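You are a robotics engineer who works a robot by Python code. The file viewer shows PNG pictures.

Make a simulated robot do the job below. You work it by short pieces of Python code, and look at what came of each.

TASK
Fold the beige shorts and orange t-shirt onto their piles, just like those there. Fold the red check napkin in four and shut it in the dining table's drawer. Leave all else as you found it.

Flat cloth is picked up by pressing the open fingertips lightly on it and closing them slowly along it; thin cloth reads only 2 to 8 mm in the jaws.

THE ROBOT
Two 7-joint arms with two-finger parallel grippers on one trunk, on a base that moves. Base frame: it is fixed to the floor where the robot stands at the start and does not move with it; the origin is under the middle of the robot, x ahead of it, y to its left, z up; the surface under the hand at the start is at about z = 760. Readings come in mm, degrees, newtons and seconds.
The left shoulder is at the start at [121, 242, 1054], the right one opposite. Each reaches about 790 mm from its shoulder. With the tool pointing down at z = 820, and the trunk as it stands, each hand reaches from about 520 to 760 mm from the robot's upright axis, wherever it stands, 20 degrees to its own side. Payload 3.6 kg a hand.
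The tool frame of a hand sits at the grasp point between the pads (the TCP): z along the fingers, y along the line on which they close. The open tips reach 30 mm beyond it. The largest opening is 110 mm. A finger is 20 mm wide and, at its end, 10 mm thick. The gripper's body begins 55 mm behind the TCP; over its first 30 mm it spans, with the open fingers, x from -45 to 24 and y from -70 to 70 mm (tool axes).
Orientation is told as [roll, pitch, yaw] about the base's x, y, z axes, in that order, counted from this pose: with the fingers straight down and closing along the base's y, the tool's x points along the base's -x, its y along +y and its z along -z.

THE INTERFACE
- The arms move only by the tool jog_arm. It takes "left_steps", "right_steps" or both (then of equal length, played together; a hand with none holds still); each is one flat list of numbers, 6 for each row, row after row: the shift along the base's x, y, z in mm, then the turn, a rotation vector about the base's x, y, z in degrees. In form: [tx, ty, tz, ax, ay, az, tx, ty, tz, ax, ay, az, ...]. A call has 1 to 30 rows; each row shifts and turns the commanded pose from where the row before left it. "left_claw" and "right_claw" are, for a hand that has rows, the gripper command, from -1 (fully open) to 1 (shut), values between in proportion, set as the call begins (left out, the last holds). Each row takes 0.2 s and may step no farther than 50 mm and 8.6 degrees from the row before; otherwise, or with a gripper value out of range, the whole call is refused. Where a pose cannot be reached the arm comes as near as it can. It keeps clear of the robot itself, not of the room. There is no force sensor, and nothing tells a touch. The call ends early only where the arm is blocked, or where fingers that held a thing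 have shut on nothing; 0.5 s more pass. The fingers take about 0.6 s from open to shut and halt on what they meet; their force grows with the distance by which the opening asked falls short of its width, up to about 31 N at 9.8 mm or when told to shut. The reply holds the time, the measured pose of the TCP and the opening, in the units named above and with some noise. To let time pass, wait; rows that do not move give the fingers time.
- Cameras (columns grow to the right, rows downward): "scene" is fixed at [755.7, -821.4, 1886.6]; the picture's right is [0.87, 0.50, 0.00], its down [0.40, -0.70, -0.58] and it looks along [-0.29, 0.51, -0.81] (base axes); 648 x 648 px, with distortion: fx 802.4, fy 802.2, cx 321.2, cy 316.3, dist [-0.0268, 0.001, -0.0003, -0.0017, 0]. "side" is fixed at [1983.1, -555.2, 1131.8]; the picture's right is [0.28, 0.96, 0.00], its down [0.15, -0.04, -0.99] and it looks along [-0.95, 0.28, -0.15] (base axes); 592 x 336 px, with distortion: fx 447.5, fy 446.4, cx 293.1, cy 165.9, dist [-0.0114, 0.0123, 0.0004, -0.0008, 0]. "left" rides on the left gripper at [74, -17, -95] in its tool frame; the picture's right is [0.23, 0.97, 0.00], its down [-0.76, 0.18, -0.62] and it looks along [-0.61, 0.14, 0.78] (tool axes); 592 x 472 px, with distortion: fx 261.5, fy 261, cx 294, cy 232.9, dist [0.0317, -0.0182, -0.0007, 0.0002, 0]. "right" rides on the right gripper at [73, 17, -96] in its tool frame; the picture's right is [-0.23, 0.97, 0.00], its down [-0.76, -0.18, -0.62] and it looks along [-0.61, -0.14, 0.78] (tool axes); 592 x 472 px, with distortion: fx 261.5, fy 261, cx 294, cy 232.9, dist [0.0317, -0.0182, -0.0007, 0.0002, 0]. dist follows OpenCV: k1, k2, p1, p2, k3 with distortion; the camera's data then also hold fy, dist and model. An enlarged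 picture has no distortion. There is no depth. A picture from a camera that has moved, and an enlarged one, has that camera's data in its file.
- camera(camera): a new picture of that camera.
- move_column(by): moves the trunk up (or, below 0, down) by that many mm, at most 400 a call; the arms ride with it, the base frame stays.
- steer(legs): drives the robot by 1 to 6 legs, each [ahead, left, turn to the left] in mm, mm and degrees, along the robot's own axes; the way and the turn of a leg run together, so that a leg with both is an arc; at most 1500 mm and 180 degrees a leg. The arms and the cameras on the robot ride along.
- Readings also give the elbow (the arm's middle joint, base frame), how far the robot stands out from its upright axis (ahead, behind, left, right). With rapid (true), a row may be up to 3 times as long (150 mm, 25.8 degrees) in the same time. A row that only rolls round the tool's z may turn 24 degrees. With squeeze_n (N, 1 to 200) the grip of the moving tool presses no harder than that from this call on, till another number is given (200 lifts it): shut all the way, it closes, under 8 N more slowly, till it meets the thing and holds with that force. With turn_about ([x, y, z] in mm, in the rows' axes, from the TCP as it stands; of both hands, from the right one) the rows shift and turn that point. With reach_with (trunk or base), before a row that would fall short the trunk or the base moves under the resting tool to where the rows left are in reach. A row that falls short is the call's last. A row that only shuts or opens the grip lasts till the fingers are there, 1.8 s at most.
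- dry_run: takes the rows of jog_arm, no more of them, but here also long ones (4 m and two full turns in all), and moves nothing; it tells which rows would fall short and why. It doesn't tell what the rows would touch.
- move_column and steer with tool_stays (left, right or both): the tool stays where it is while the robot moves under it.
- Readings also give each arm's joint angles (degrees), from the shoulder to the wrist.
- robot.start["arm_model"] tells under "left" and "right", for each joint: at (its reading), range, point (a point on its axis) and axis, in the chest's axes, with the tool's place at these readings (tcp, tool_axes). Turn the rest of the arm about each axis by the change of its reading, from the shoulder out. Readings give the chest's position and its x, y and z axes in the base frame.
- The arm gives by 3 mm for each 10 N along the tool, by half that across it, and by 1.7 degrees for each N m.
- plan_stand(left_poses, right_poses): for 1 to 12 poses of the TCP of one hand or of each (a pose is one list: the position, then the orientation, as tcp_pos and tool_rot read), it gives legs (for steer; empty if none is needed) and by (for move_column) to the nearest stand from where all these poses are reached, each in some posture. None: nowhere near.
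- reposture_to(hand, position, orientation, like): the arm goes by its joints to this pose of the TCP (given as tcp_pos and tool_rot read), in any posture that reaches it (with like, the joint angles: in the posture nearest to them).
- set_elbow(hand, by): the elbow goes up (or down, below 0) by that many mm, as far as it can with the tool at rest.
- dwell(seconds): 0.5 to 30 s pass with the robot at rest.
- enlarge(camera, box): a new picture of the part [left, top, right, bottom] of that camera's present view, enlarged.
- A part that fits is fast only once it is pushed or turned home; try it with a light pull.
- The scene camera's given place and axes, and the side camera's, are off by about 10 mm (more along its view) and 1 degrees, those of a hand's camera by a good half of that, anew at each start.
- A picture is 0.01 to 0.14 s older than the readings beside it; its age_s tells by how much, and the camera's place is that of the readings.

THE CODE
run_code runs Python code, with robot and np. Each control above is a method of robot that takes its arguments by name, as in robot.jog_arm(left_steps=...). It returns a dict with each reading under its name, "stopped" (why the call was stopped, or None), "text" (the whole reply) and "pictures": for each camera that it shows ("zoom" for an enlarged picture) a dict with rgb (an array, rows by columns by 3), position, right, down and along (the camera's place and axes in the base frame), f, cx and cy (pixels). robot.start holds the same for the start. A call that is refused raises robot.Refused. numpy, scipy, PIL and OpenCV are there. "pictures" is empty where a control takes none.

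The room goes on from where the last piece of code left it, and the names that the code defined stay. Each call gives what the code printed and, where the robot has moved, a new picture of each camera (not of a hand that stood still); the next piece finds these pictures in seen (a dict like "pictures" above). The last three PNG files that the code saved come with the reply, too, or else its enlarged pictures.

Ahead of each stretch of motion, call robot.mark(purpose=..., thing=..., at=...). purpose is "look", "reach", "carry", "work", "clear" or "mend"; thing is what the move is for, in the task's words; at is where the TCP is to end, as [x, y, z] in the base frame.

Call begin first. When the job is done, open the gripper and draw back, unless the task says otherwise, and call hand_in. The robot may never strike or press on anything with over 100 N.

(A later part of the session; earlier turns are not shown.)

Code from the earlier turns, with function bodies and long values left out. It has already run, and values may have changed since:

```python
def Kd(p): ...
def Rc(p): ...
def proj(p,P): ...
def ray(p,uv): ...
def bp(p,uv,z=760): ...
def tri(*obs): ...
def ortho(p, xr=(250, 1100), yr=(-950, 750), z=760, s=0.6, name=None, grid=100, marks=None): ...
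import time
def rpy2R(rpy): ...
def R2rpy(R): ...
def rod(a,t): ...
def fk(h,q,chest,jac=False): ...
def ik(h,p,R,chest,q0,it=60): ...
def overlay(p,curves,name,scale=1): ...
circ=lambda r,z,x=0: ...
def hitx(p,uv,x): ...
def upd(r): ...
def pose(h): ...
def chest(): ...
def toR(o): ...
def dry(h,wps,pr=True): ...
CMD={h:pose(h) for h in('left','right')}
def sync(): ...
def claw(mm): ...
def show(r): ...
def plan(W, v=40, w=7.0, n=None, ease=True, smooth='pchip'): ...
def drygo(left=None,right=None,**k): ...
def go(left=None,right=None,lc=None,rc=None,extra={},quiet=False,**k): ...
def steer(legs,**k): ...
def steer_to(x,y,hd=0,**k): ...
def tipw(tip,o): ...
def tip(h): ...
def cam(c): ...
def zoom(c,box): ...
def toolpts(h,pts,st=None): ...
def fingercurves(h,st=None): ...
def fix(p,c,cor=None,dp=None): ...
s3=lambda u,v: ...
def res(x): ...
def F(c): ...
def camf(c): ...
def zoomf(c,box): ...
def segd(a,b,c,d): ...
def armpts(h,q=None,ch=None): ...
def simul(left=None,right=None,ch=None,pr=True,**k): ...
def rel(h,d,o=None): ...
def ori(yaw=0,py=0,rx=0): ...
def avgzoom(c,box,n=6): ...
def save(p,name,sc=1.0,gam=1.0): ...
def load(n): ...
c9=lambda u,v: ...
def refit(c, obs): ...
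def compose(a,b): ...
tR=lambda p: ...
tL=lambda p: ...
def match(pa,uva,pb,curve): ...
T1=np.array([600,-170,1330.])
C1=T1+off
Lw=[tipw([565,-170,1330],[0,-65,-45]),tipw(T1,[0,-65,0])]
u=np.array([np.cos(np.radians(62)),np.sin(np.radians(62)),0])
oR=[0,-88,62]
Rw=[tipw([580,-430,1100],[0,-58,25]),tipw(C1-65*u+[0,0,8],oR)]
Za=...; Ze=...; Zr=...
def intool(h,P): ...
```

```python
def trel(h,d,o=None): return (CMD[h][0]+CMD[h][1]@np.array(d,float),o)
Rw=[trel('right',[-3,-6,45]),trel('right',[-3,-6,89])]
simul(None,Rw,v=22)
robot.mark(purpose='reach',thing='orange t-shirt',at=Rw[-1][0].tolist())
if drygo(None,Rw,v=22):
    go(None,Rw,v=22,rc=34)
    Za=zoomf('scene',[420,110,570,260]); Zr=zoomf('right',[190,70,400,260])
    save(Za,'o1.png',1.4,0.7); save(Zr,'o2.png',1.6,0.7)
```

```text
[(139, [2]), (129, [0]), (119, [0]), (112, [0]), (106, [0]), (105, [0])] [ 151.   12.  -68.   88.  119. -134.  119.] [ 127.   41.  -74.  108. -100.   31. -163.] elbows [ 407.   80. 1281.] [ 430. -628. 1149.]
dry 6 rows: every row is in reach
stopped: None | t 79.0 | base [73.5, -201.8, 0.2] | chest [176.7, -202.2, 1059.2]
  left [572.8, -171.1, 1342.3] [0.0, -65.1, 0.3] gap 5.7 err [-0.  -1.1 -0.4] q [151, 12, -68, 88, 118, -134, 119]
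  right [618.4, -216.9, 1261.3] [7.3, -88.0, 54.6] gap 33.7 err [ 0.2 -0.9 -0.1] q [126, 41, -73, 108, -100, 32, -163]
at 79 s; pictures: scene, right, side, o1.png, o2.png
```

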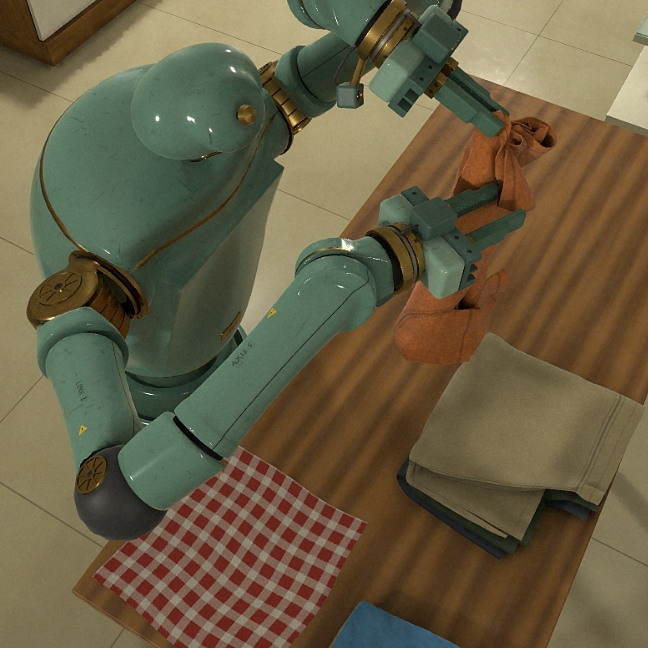

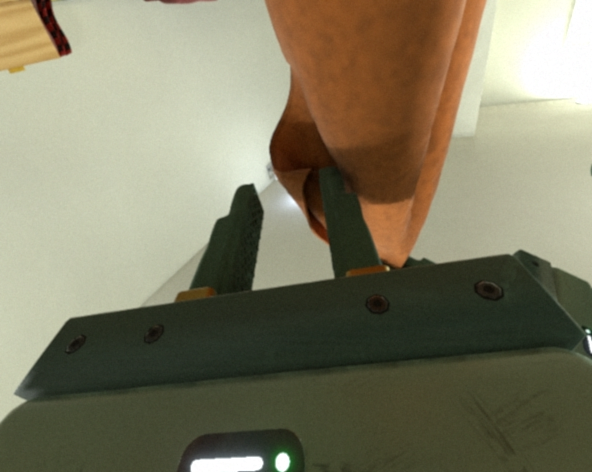

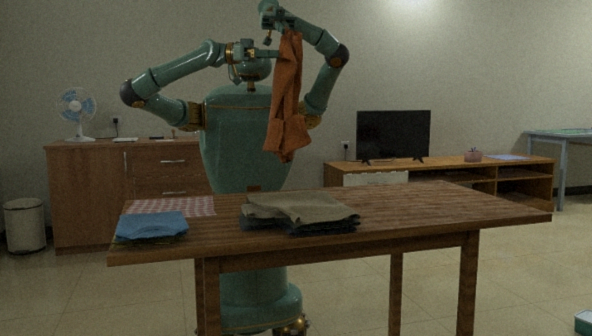

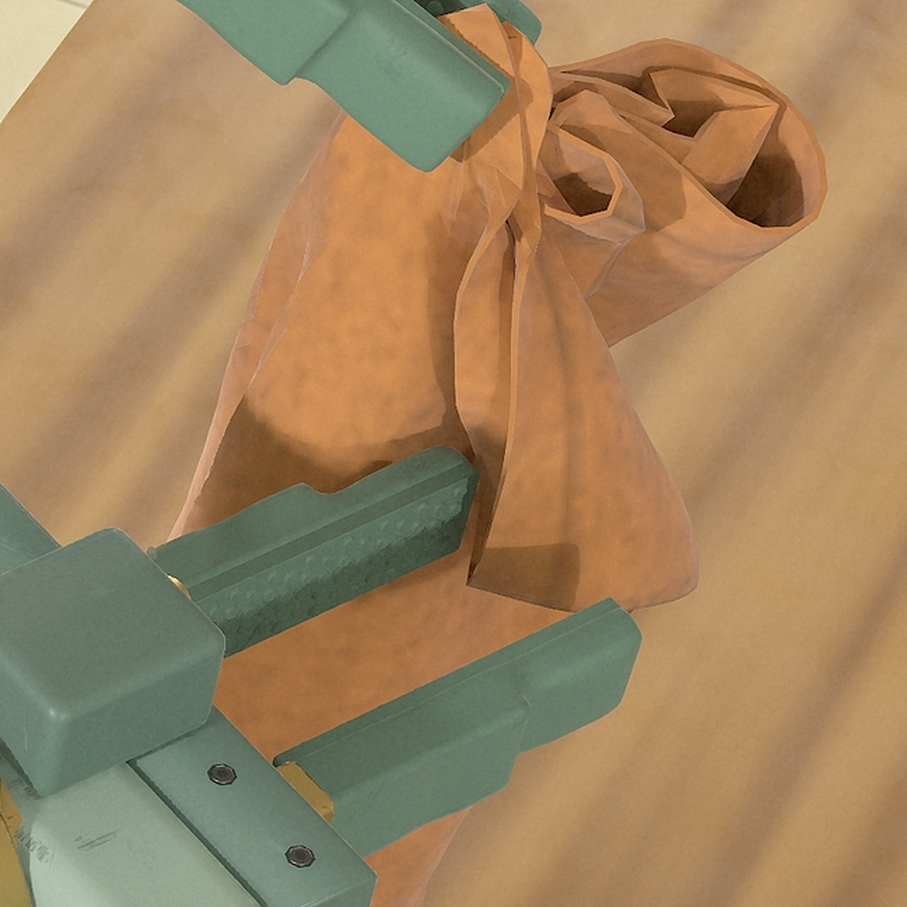

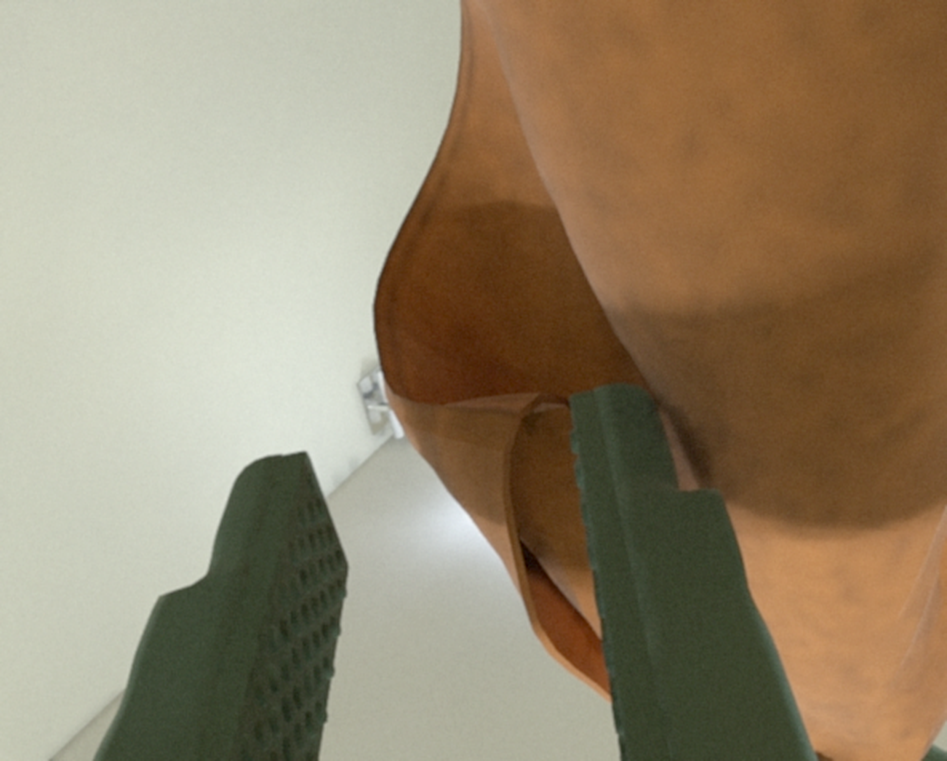

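```python
robot.mark(purpose='mend',thing='orange t-shirt',at=CMD['right'][0].tolist())
go(None,[trel('right',[0,4,-20])],v=12,rc=50,quiet=True)
Zr=zoomf('right',[190,70,400,260]); save(Zr,'o2.png',1.6,0.7)
Za=zoomf('scene',[420,110,570,260]); save(Za,'o1.png',1.4,0.7)
```

```text
at 81 s; pictures: scene, right, side, o2.png, o1.png
```

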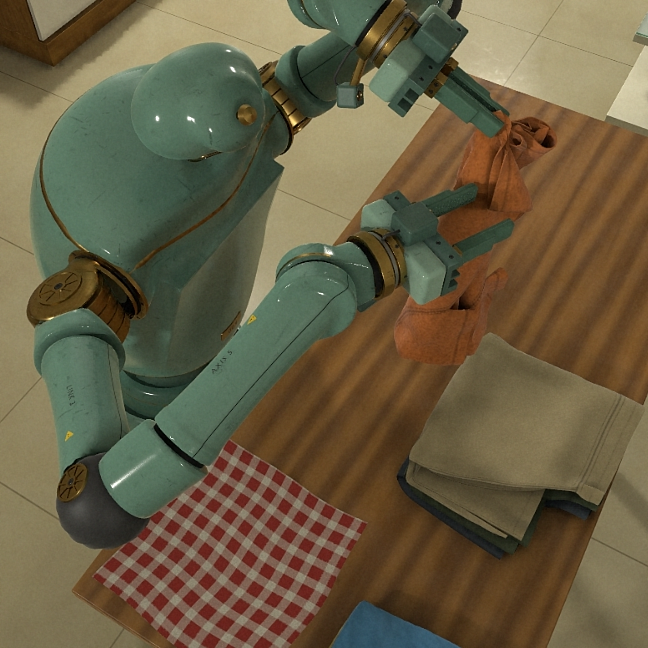

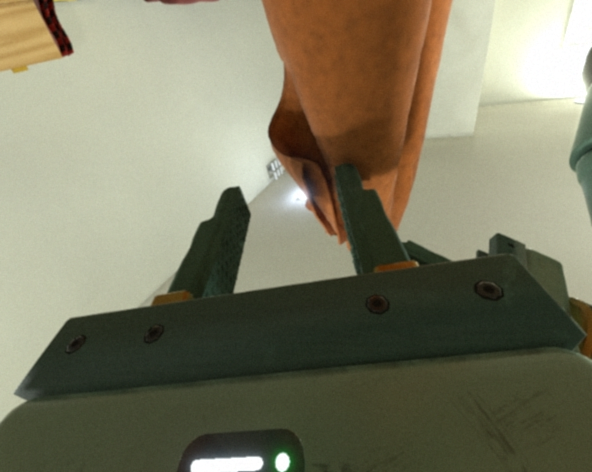

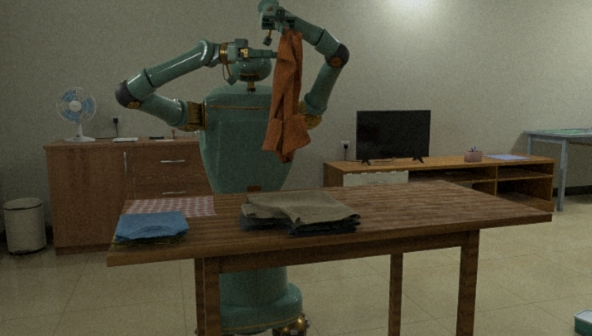

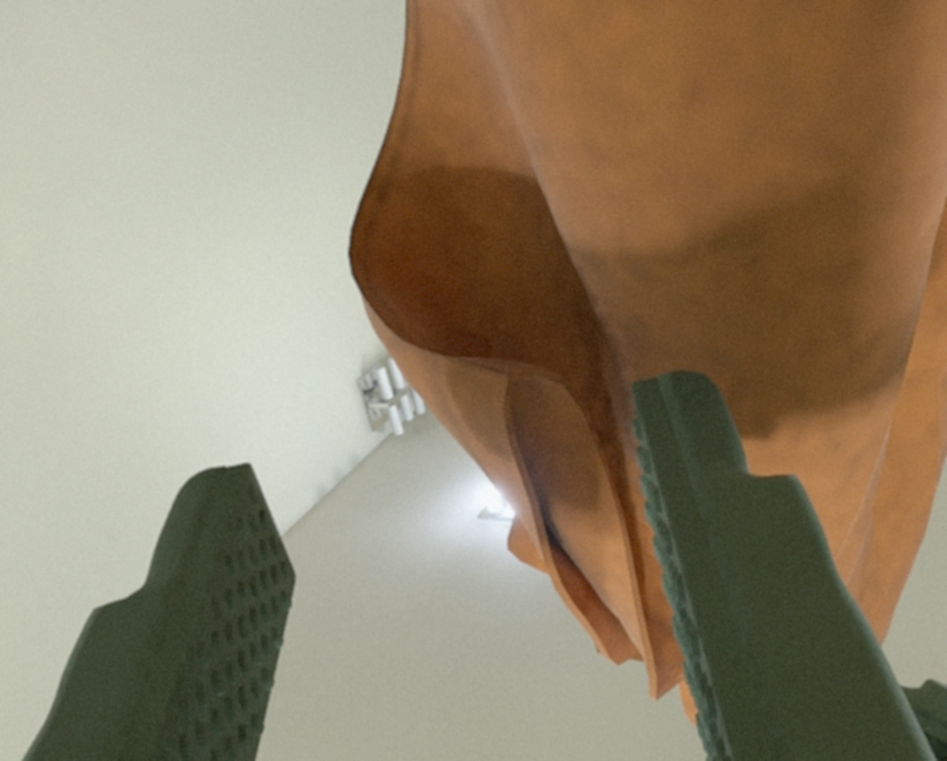

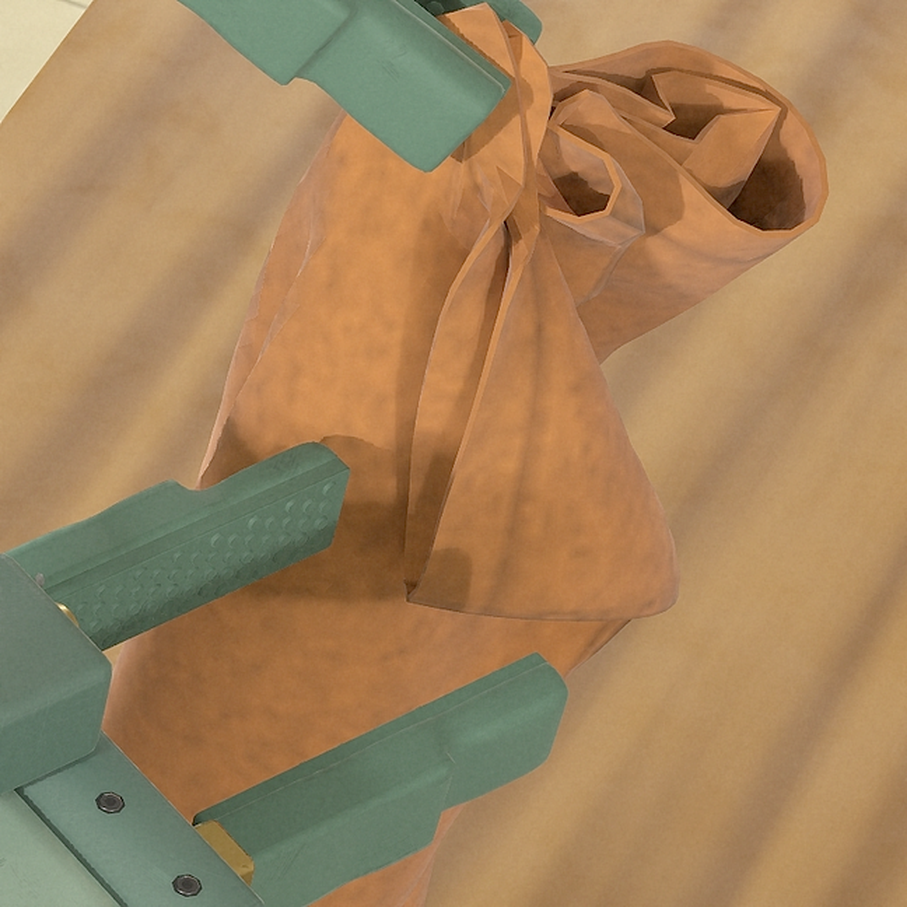

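```python
go(None,[trel('right',[0,-2,30])],v=12,quiet=True)
Zr=zoomf('right',[190,70,400,260]); save(Zr,'o2.png',1.6,0.7)
Za=zoomf('scene',[420,110,570,260]); save(Za,'o1.png',1.4,0.7)
```

```text
at 85 s; pictures: scene, right, side, o2.png, o1.png
```

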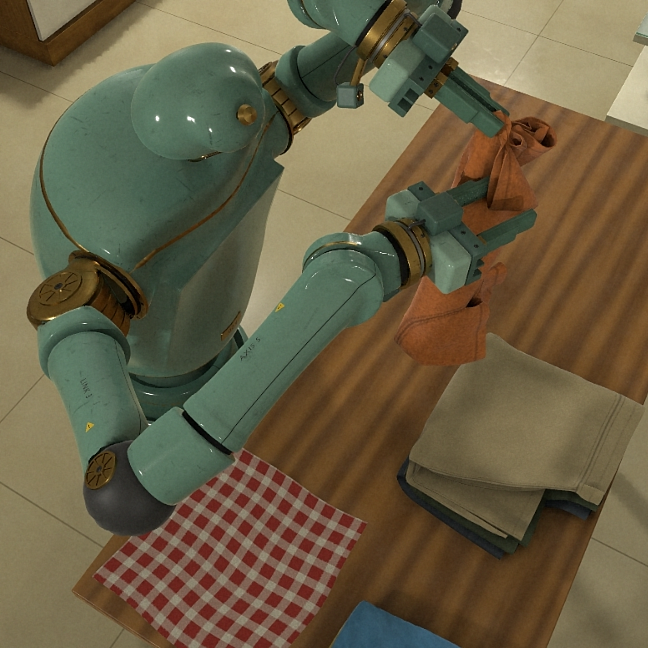

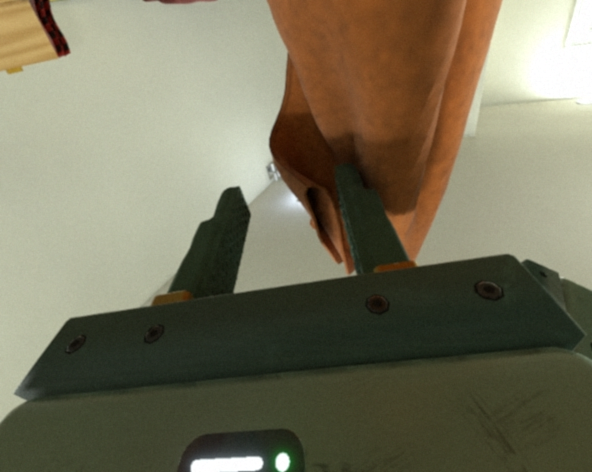

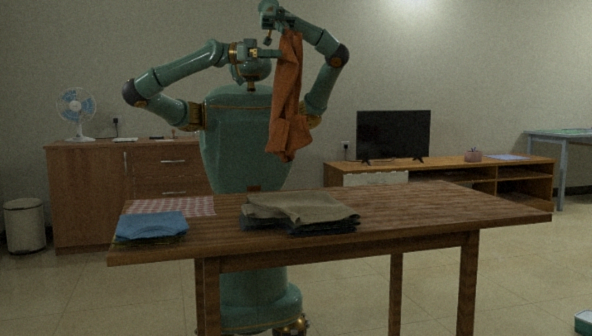

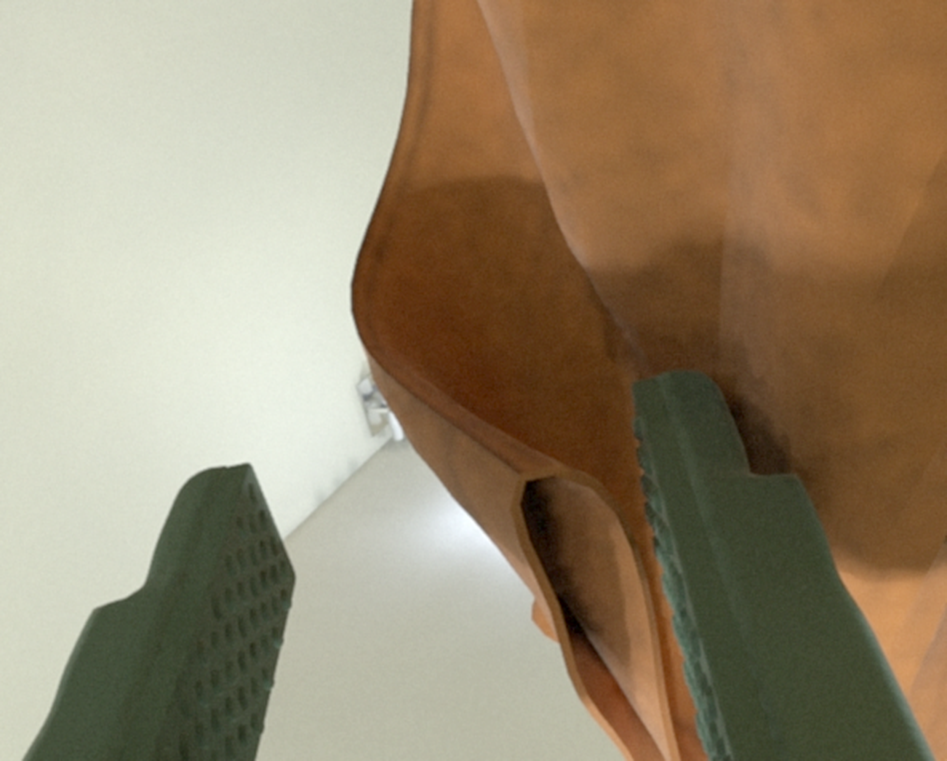

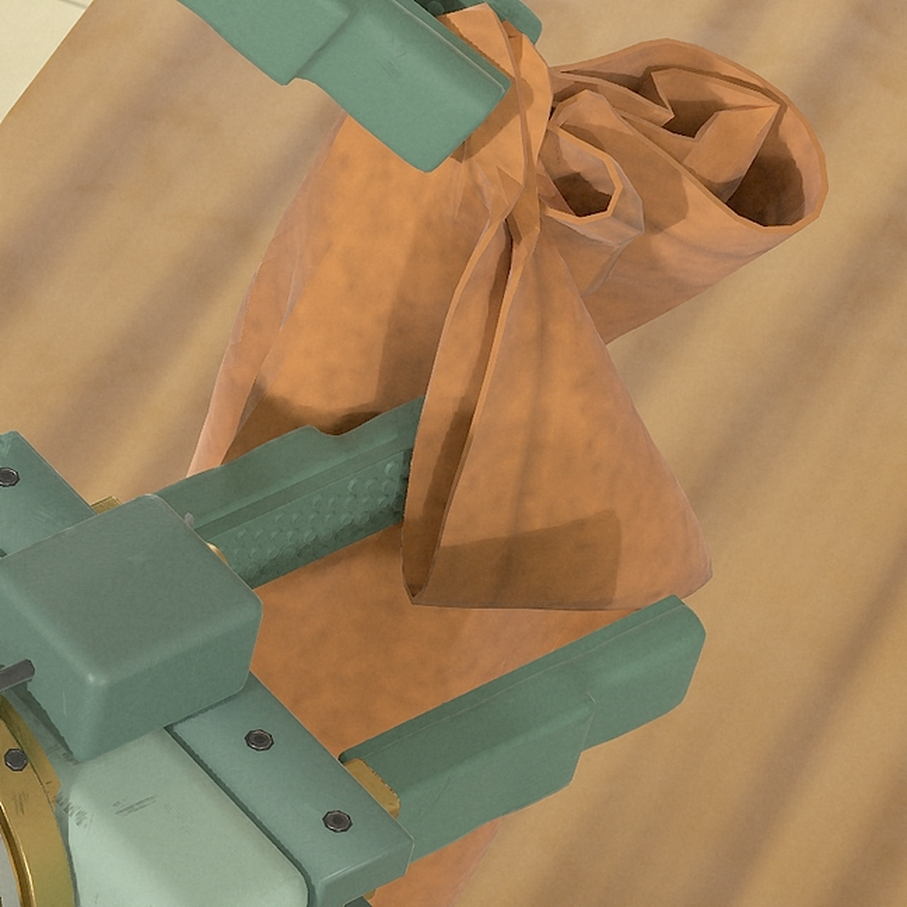

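```python
robot.mark(purpose='work',thing='orange t-shirt',at=CMD['right'][0].tolist())
go(None,[trel('right',[0,5,2])],n=3,rc=0)
Zr=zoomf('right',[190,70,400,260]); save(Zr,'o2.png',1.6,0.7)
Za=zoomf('scene',[420,110,570,260]); save(Za,'o1.png',1.4,0.7)
```

```text
stopped: None | t 86.1 | base [73.5, -201.8, 0.2] | chest [176.8, -202.2, 1059.2]
  left [572.9, -171.0, 1342.3] [0.0, -65.1, 0.3] gap 5.7 err [ 0.1 -1.  -0.4] q [151, 12, -68, 88, 118, -134, 119]
  right [617.3, -203.3, 1261.9] [2.0, -87.8, 60.0] gap 2.7 err [-0.3 -1.2  1. ] q [126, 39, -73, 107, -104, 32, -160]
at 87 s; pictures: scene, right, side, o2.png, o1.png
```

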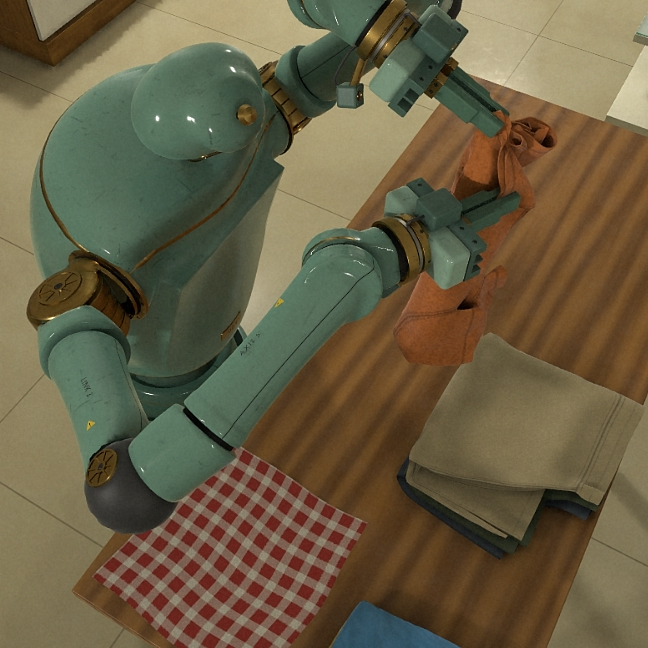

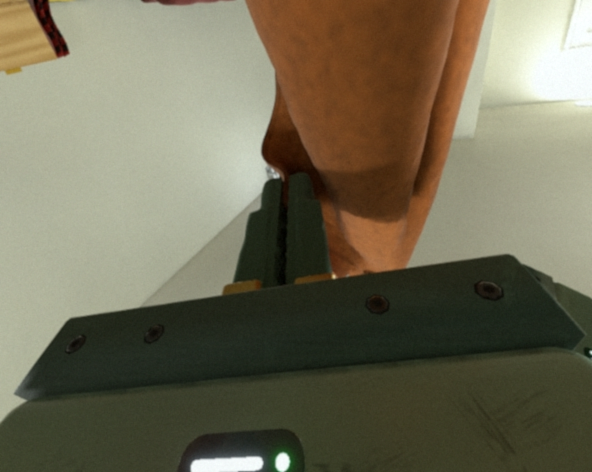

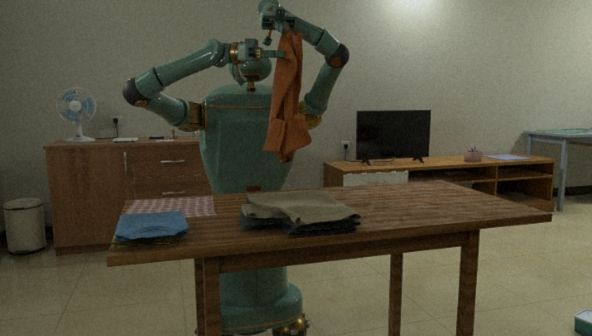

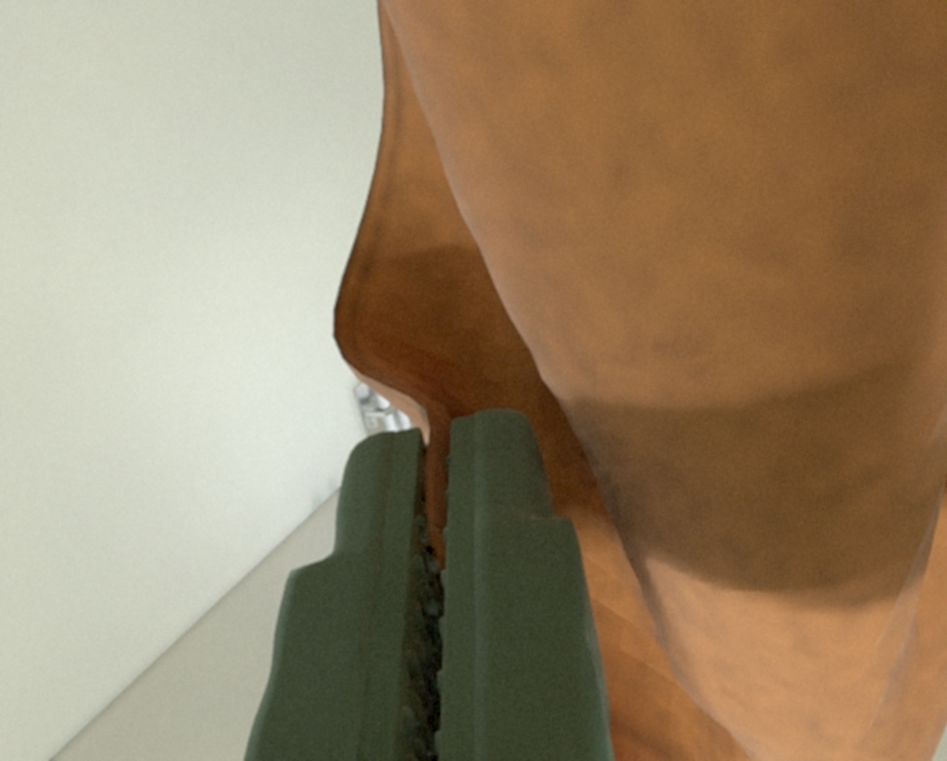

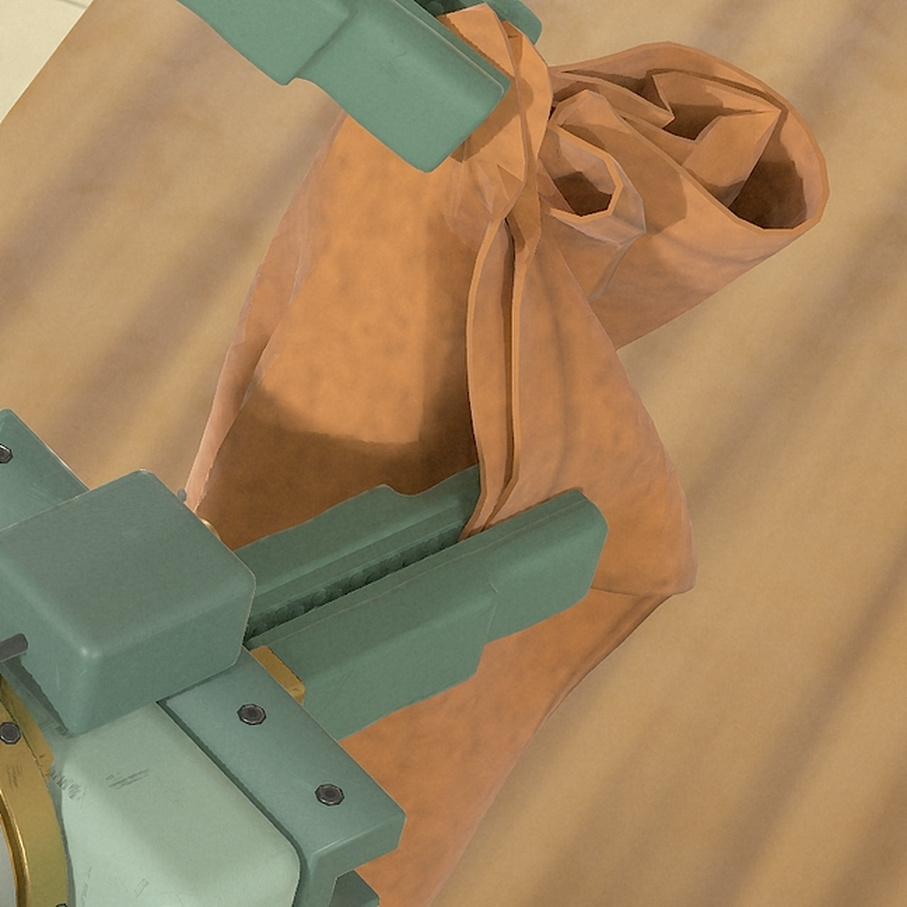

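```python
robot.mark(purpose='carry',thing='orange t-shirt',at=[600,170,1260])
steer_to(55,175,0)
tl,tr=tip('left'),tip('right'); print(tl,tr)
Lw=[tipw(tl+[-25,25,15],[0,-65,0]),tipw([540,330,1280],[0,-62,-20]),tipw([520,430,1100],[0,-60,-40])]
Rw=[(CMD['right'][0],None),tipw(tr+[-15,-10,15],[0,-70,50]),tipw([560,150,1300],[0,-35,25])]
simul(Lw,Rw,w=7); drygo(Lw,Rw)
```

```text
stopped: None | t 89.9 | base [55.5, 165.2, -0.4] | chest [159.7, 164.0, 1059.4]
  left [556.3, 193.9, 1342.3] [0.0, -65.1, 0.1] gap 5.7 err [0. 0. 0.] q [151, 12, -68, 88, 118, -134, 119]
  right [600.5, 162.1, 1261.4] [2.9, -87.8, 58.9] gap 2.7 err [0. 0. 0.] q [126, 39, -73, 107, -104, 32, -160]
[ 583.51127898  193.94749269 1329.6689256 ] [ 614.66511573  188.5201936  1260.24984056]
[(117, [0, 0]), (138, [0, 0]), (150, [0, 0]), (169, [0, 0]), (192, [0, 0]), (215, [0, 0]), (241, [0, 0]), (269, [0, 0]), (298, [0, 0]), (325, [0, 7]), (352, [0, 16]), (365, [0, 20])] [ 53.  68.  14. 134. 129. -99.  45.] [ 168.   16.  -95.   75.  -91.  102. -169.] elbows [270. 696. 981.] [ 326. -137. 1323.]
dry 12 rows: right hand would fall short: row 11, 12 (row 11: joint 7 at its end (1 is at the shoulder); short by 9.0 mm and 7.0 degrees; another posture of the arm reaches the last pose; with reach_with the robot looks for a place from which the rows are in reach)
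at 90 s; pictures: scene, right, left, side
```

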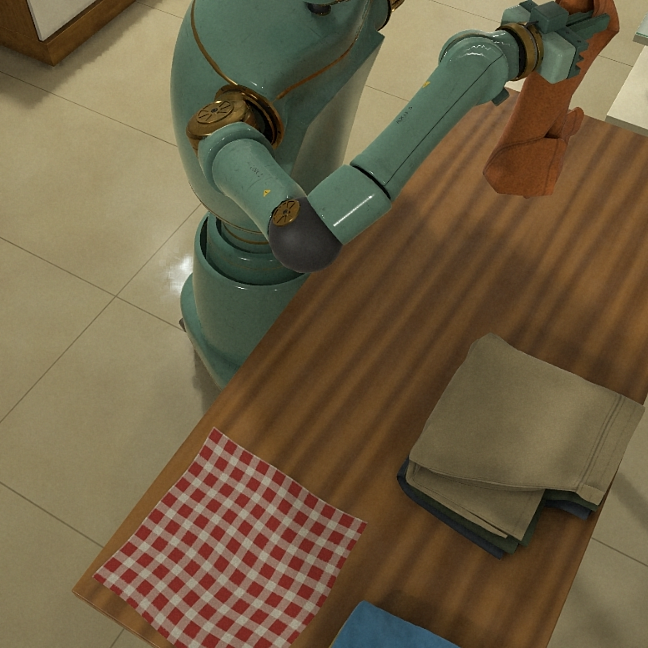

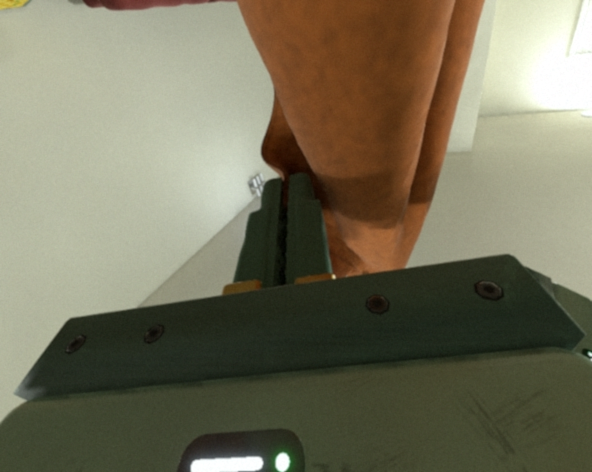

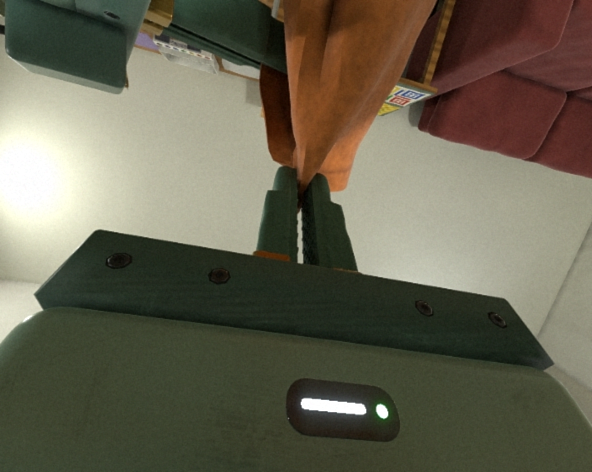

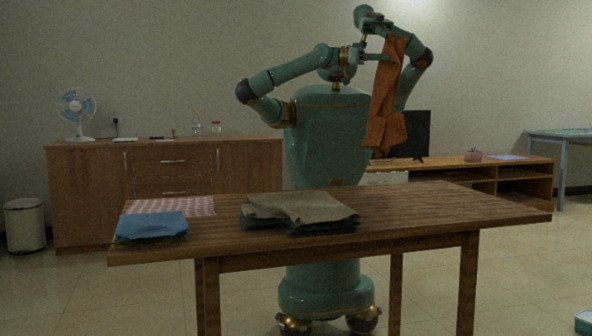

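```python
Lw=[tipw(tl+[-25,25,15],[0,-65,0]),tipw([540,330,1280],[0,-62,-20]),tipw([500,420,1100],[0,-55,-55])]
Rw=[(CMD['right'][0],None),tipw(tr+[-15,-10,15],[0,-68,42]),tipw([570,150,1310],[0,-30,0])]
s=simul(Lw,Rw,w=7)
robot.mark(purpose='work',thing='orange t-shirt',at=Rw[-1][0].tolist())
if drygo(Lw,Rw):
    go(Lw,Rw,lc=60)
    time.sleep(2)
    Za=zoomf('scene',[420,0,648,300]); Zc=avgzoom('side',[310,25,450,215],2)
    save(Za,'o1.png',1.6,0.7); save(Zc,'o2.png',2.4,0.7)
```

```text
[(118, [0, 0]), (138, [0, 0]), (149, [0, 0]), (163, [0, 0]), (182, [0, 0]), (200, [0, 0]), (220, [0, 0]), (242, [0, 0]), (266, [0, 0]), (290, [0, 0]), (313, [0, 0]), (337, [0, 0]), (355, [0, 12]), (364, [0, 18])] [  62.   66.    8.  127.  146. -108.   36.] [ 167.    4.  -95.   57. -107.  125. -167.] elbows [289. 691. 987.] [ 333.  -69. 1325.]
dry 14 rows: right hand would fall short: row 14 (row 14: joint 1, 7 at its end (1 is at the shoulder); short by 5.0 mm and 4.0 degrees; the last pose is in reach with the trunk moved by 150.0 mm; with reach_with the robot looks for a place from which the rows are in reach)
at 90 s; pictures: scene, side
```

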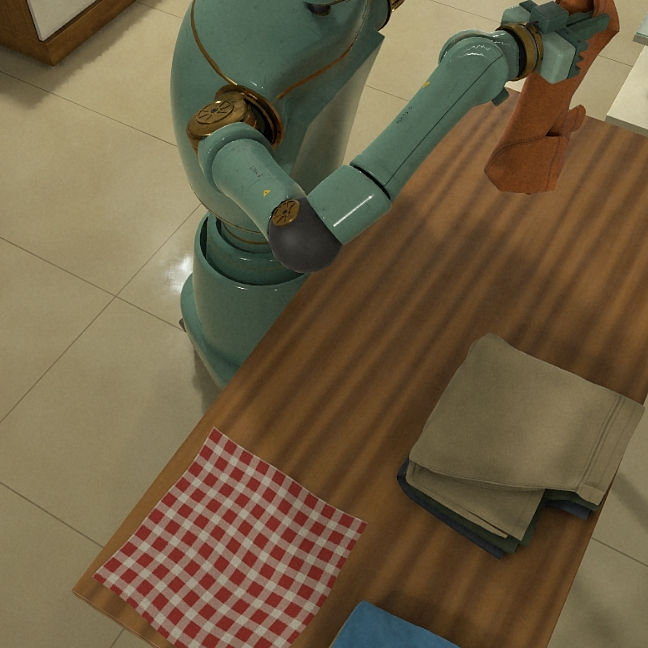

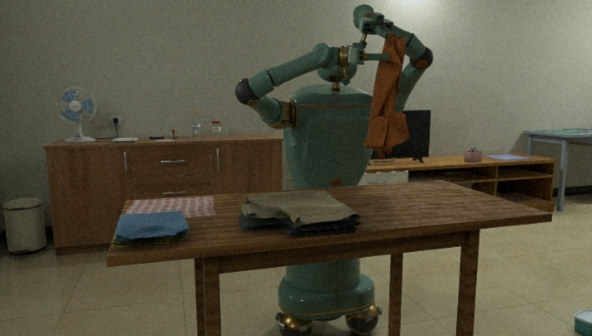

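```python
Rw=[(CMD['right'][0],None),tipw(tr+[-15,-10,15],[0,-70,45]),tipw([570,150,1300],[0,-42,12])]
s=simul(Lw,Rw,w=7)
robot.mark(purpose='work',thing='orange t-shirt',at=Rw[-1][0].tolist())
if drygo(Lw,Rw):
    go(Lw,Rw,lc=60)
    time.sleep(2)
    Za=zoomf('scene',[420,0,648,300]); Zc=avgzoom('side',[310,25,450,215],2)
    save(Za,'o1.png',1.6,0.7); save(Zc,'o2.png',2.4,0.7)
```

```text
[(117, [0, 0]), (138, [0, 0]), (150, [0, 0]), (167, [0, 0]), (189, [0, 0]), (212, [0, 0]), (237, [0, 0]), (264, [0, 0]), (293, [0, 0]), (321, [0, 0]), (350, [0, 0]), (364, [0, 0])] [  62.   66.    7.  127.  146. -107.   36.] [ 167.   12.  -92.   73. -104.  110. -163.] elbows [288. 692. 988.] [ 333. -116. 1323.]
dry 12 rows: every row is in reach
stopped: None | t 93.6 | base [55.5, 165.1, -0.4] | chest [159.8, 164.5, 1059.0]
  left [485.7, 441.3, 1116.4] [0.0, -55.0, -54.9] gap 60.3 err [-0.2  1.2 -0.8] q [62, 65, 8, 127, 146, -109, 38]
  right [550.1, 145.7, 1322.5] [-0.1, -41.8, 12.2] gap 2.7 err [-0.3 -0.1  0.2] q [166, 12, -91, 72, -106, 111, -164]
at 96 s; pictures: scene, right, left, side, o1.png, o2.png
```

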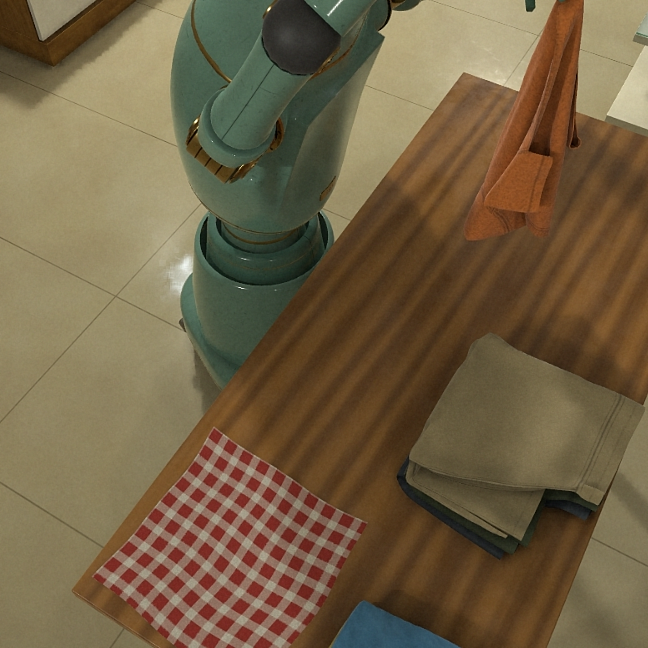

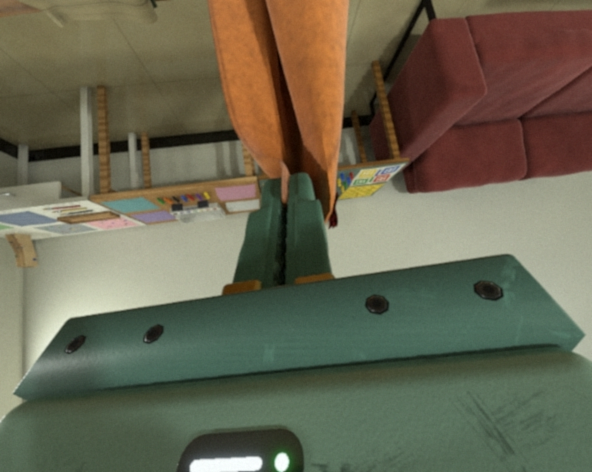

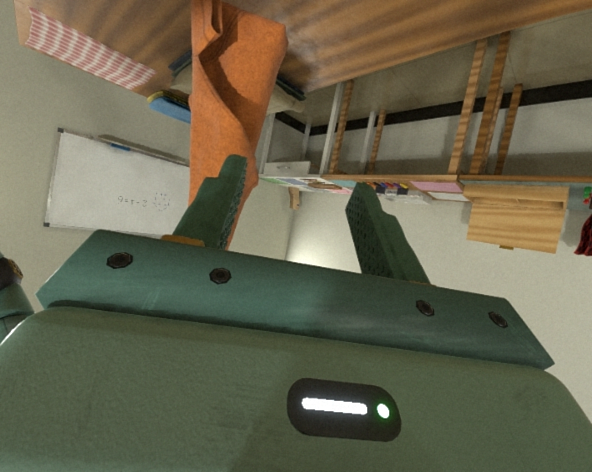

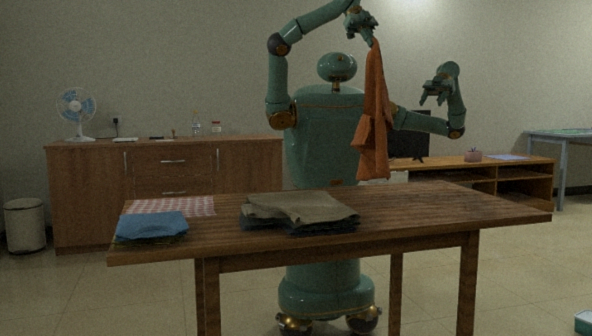

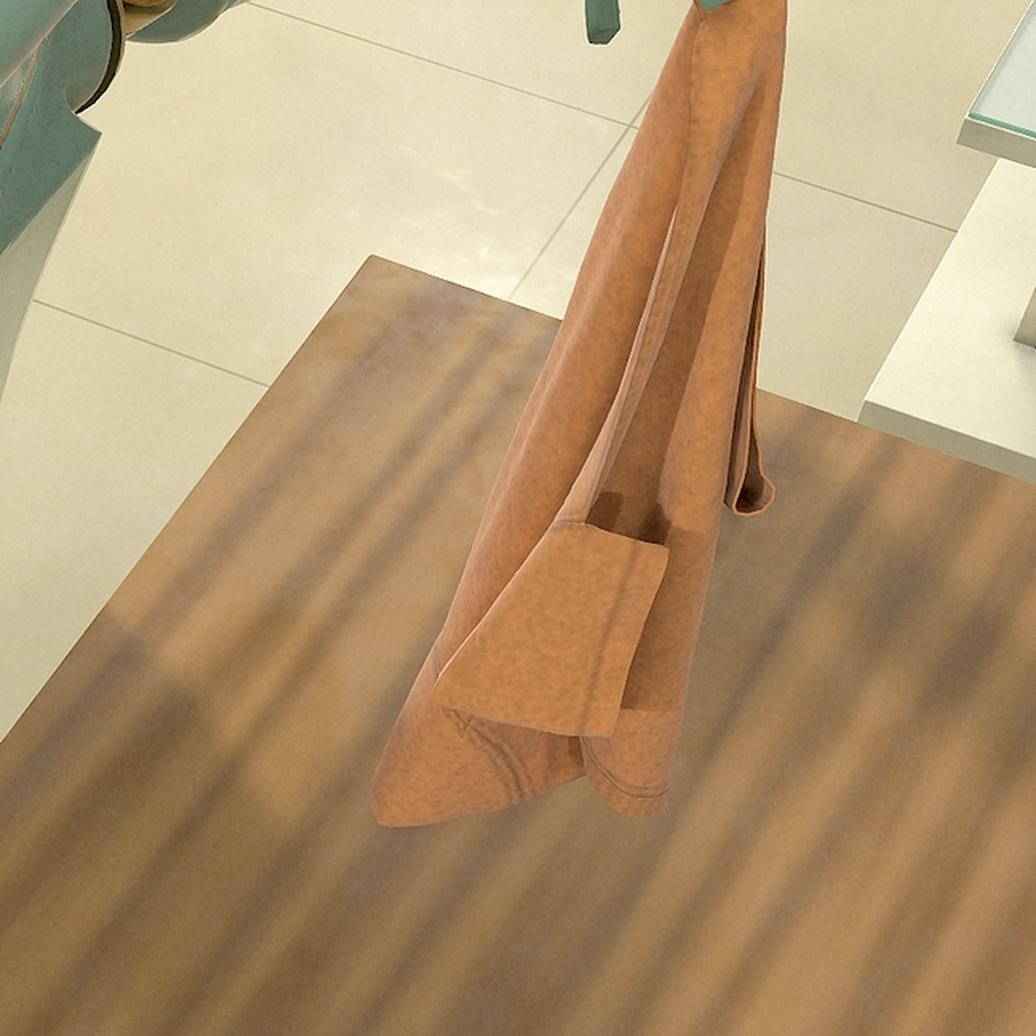

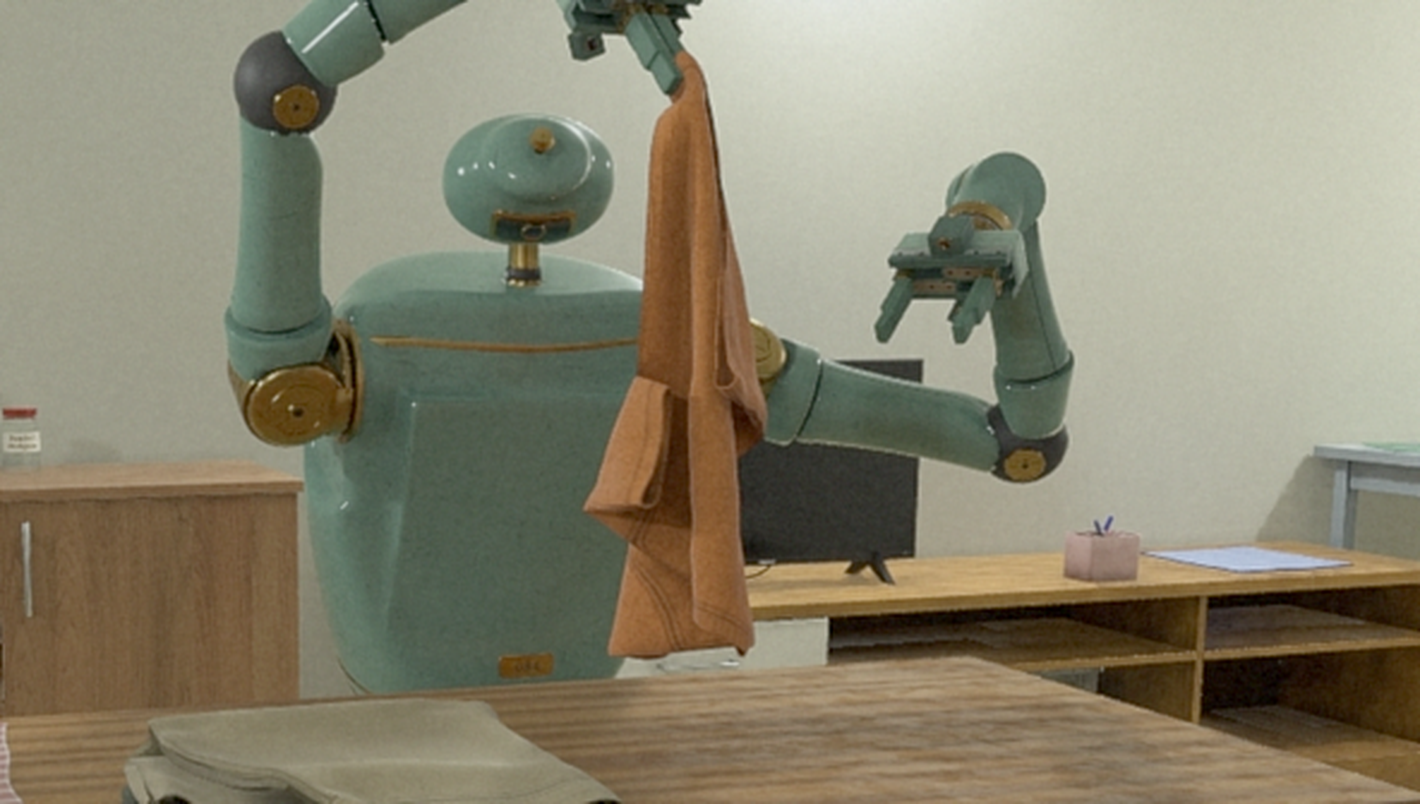

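```python
Za=zoomf('scene',[520,70,630,180]); Zc=avgzoom('side',[350,85,420,141],4); Ze=zoomf('left',[150,0,400,250])
save(Za,'o1.png',1.3,0.7); save(Zc,'o2.png',1.8,0.7); save(Ze,'o3.png',2,0.7)
```

```text
at 99 s; pictures: o1.png, o2.png, o3.png
```

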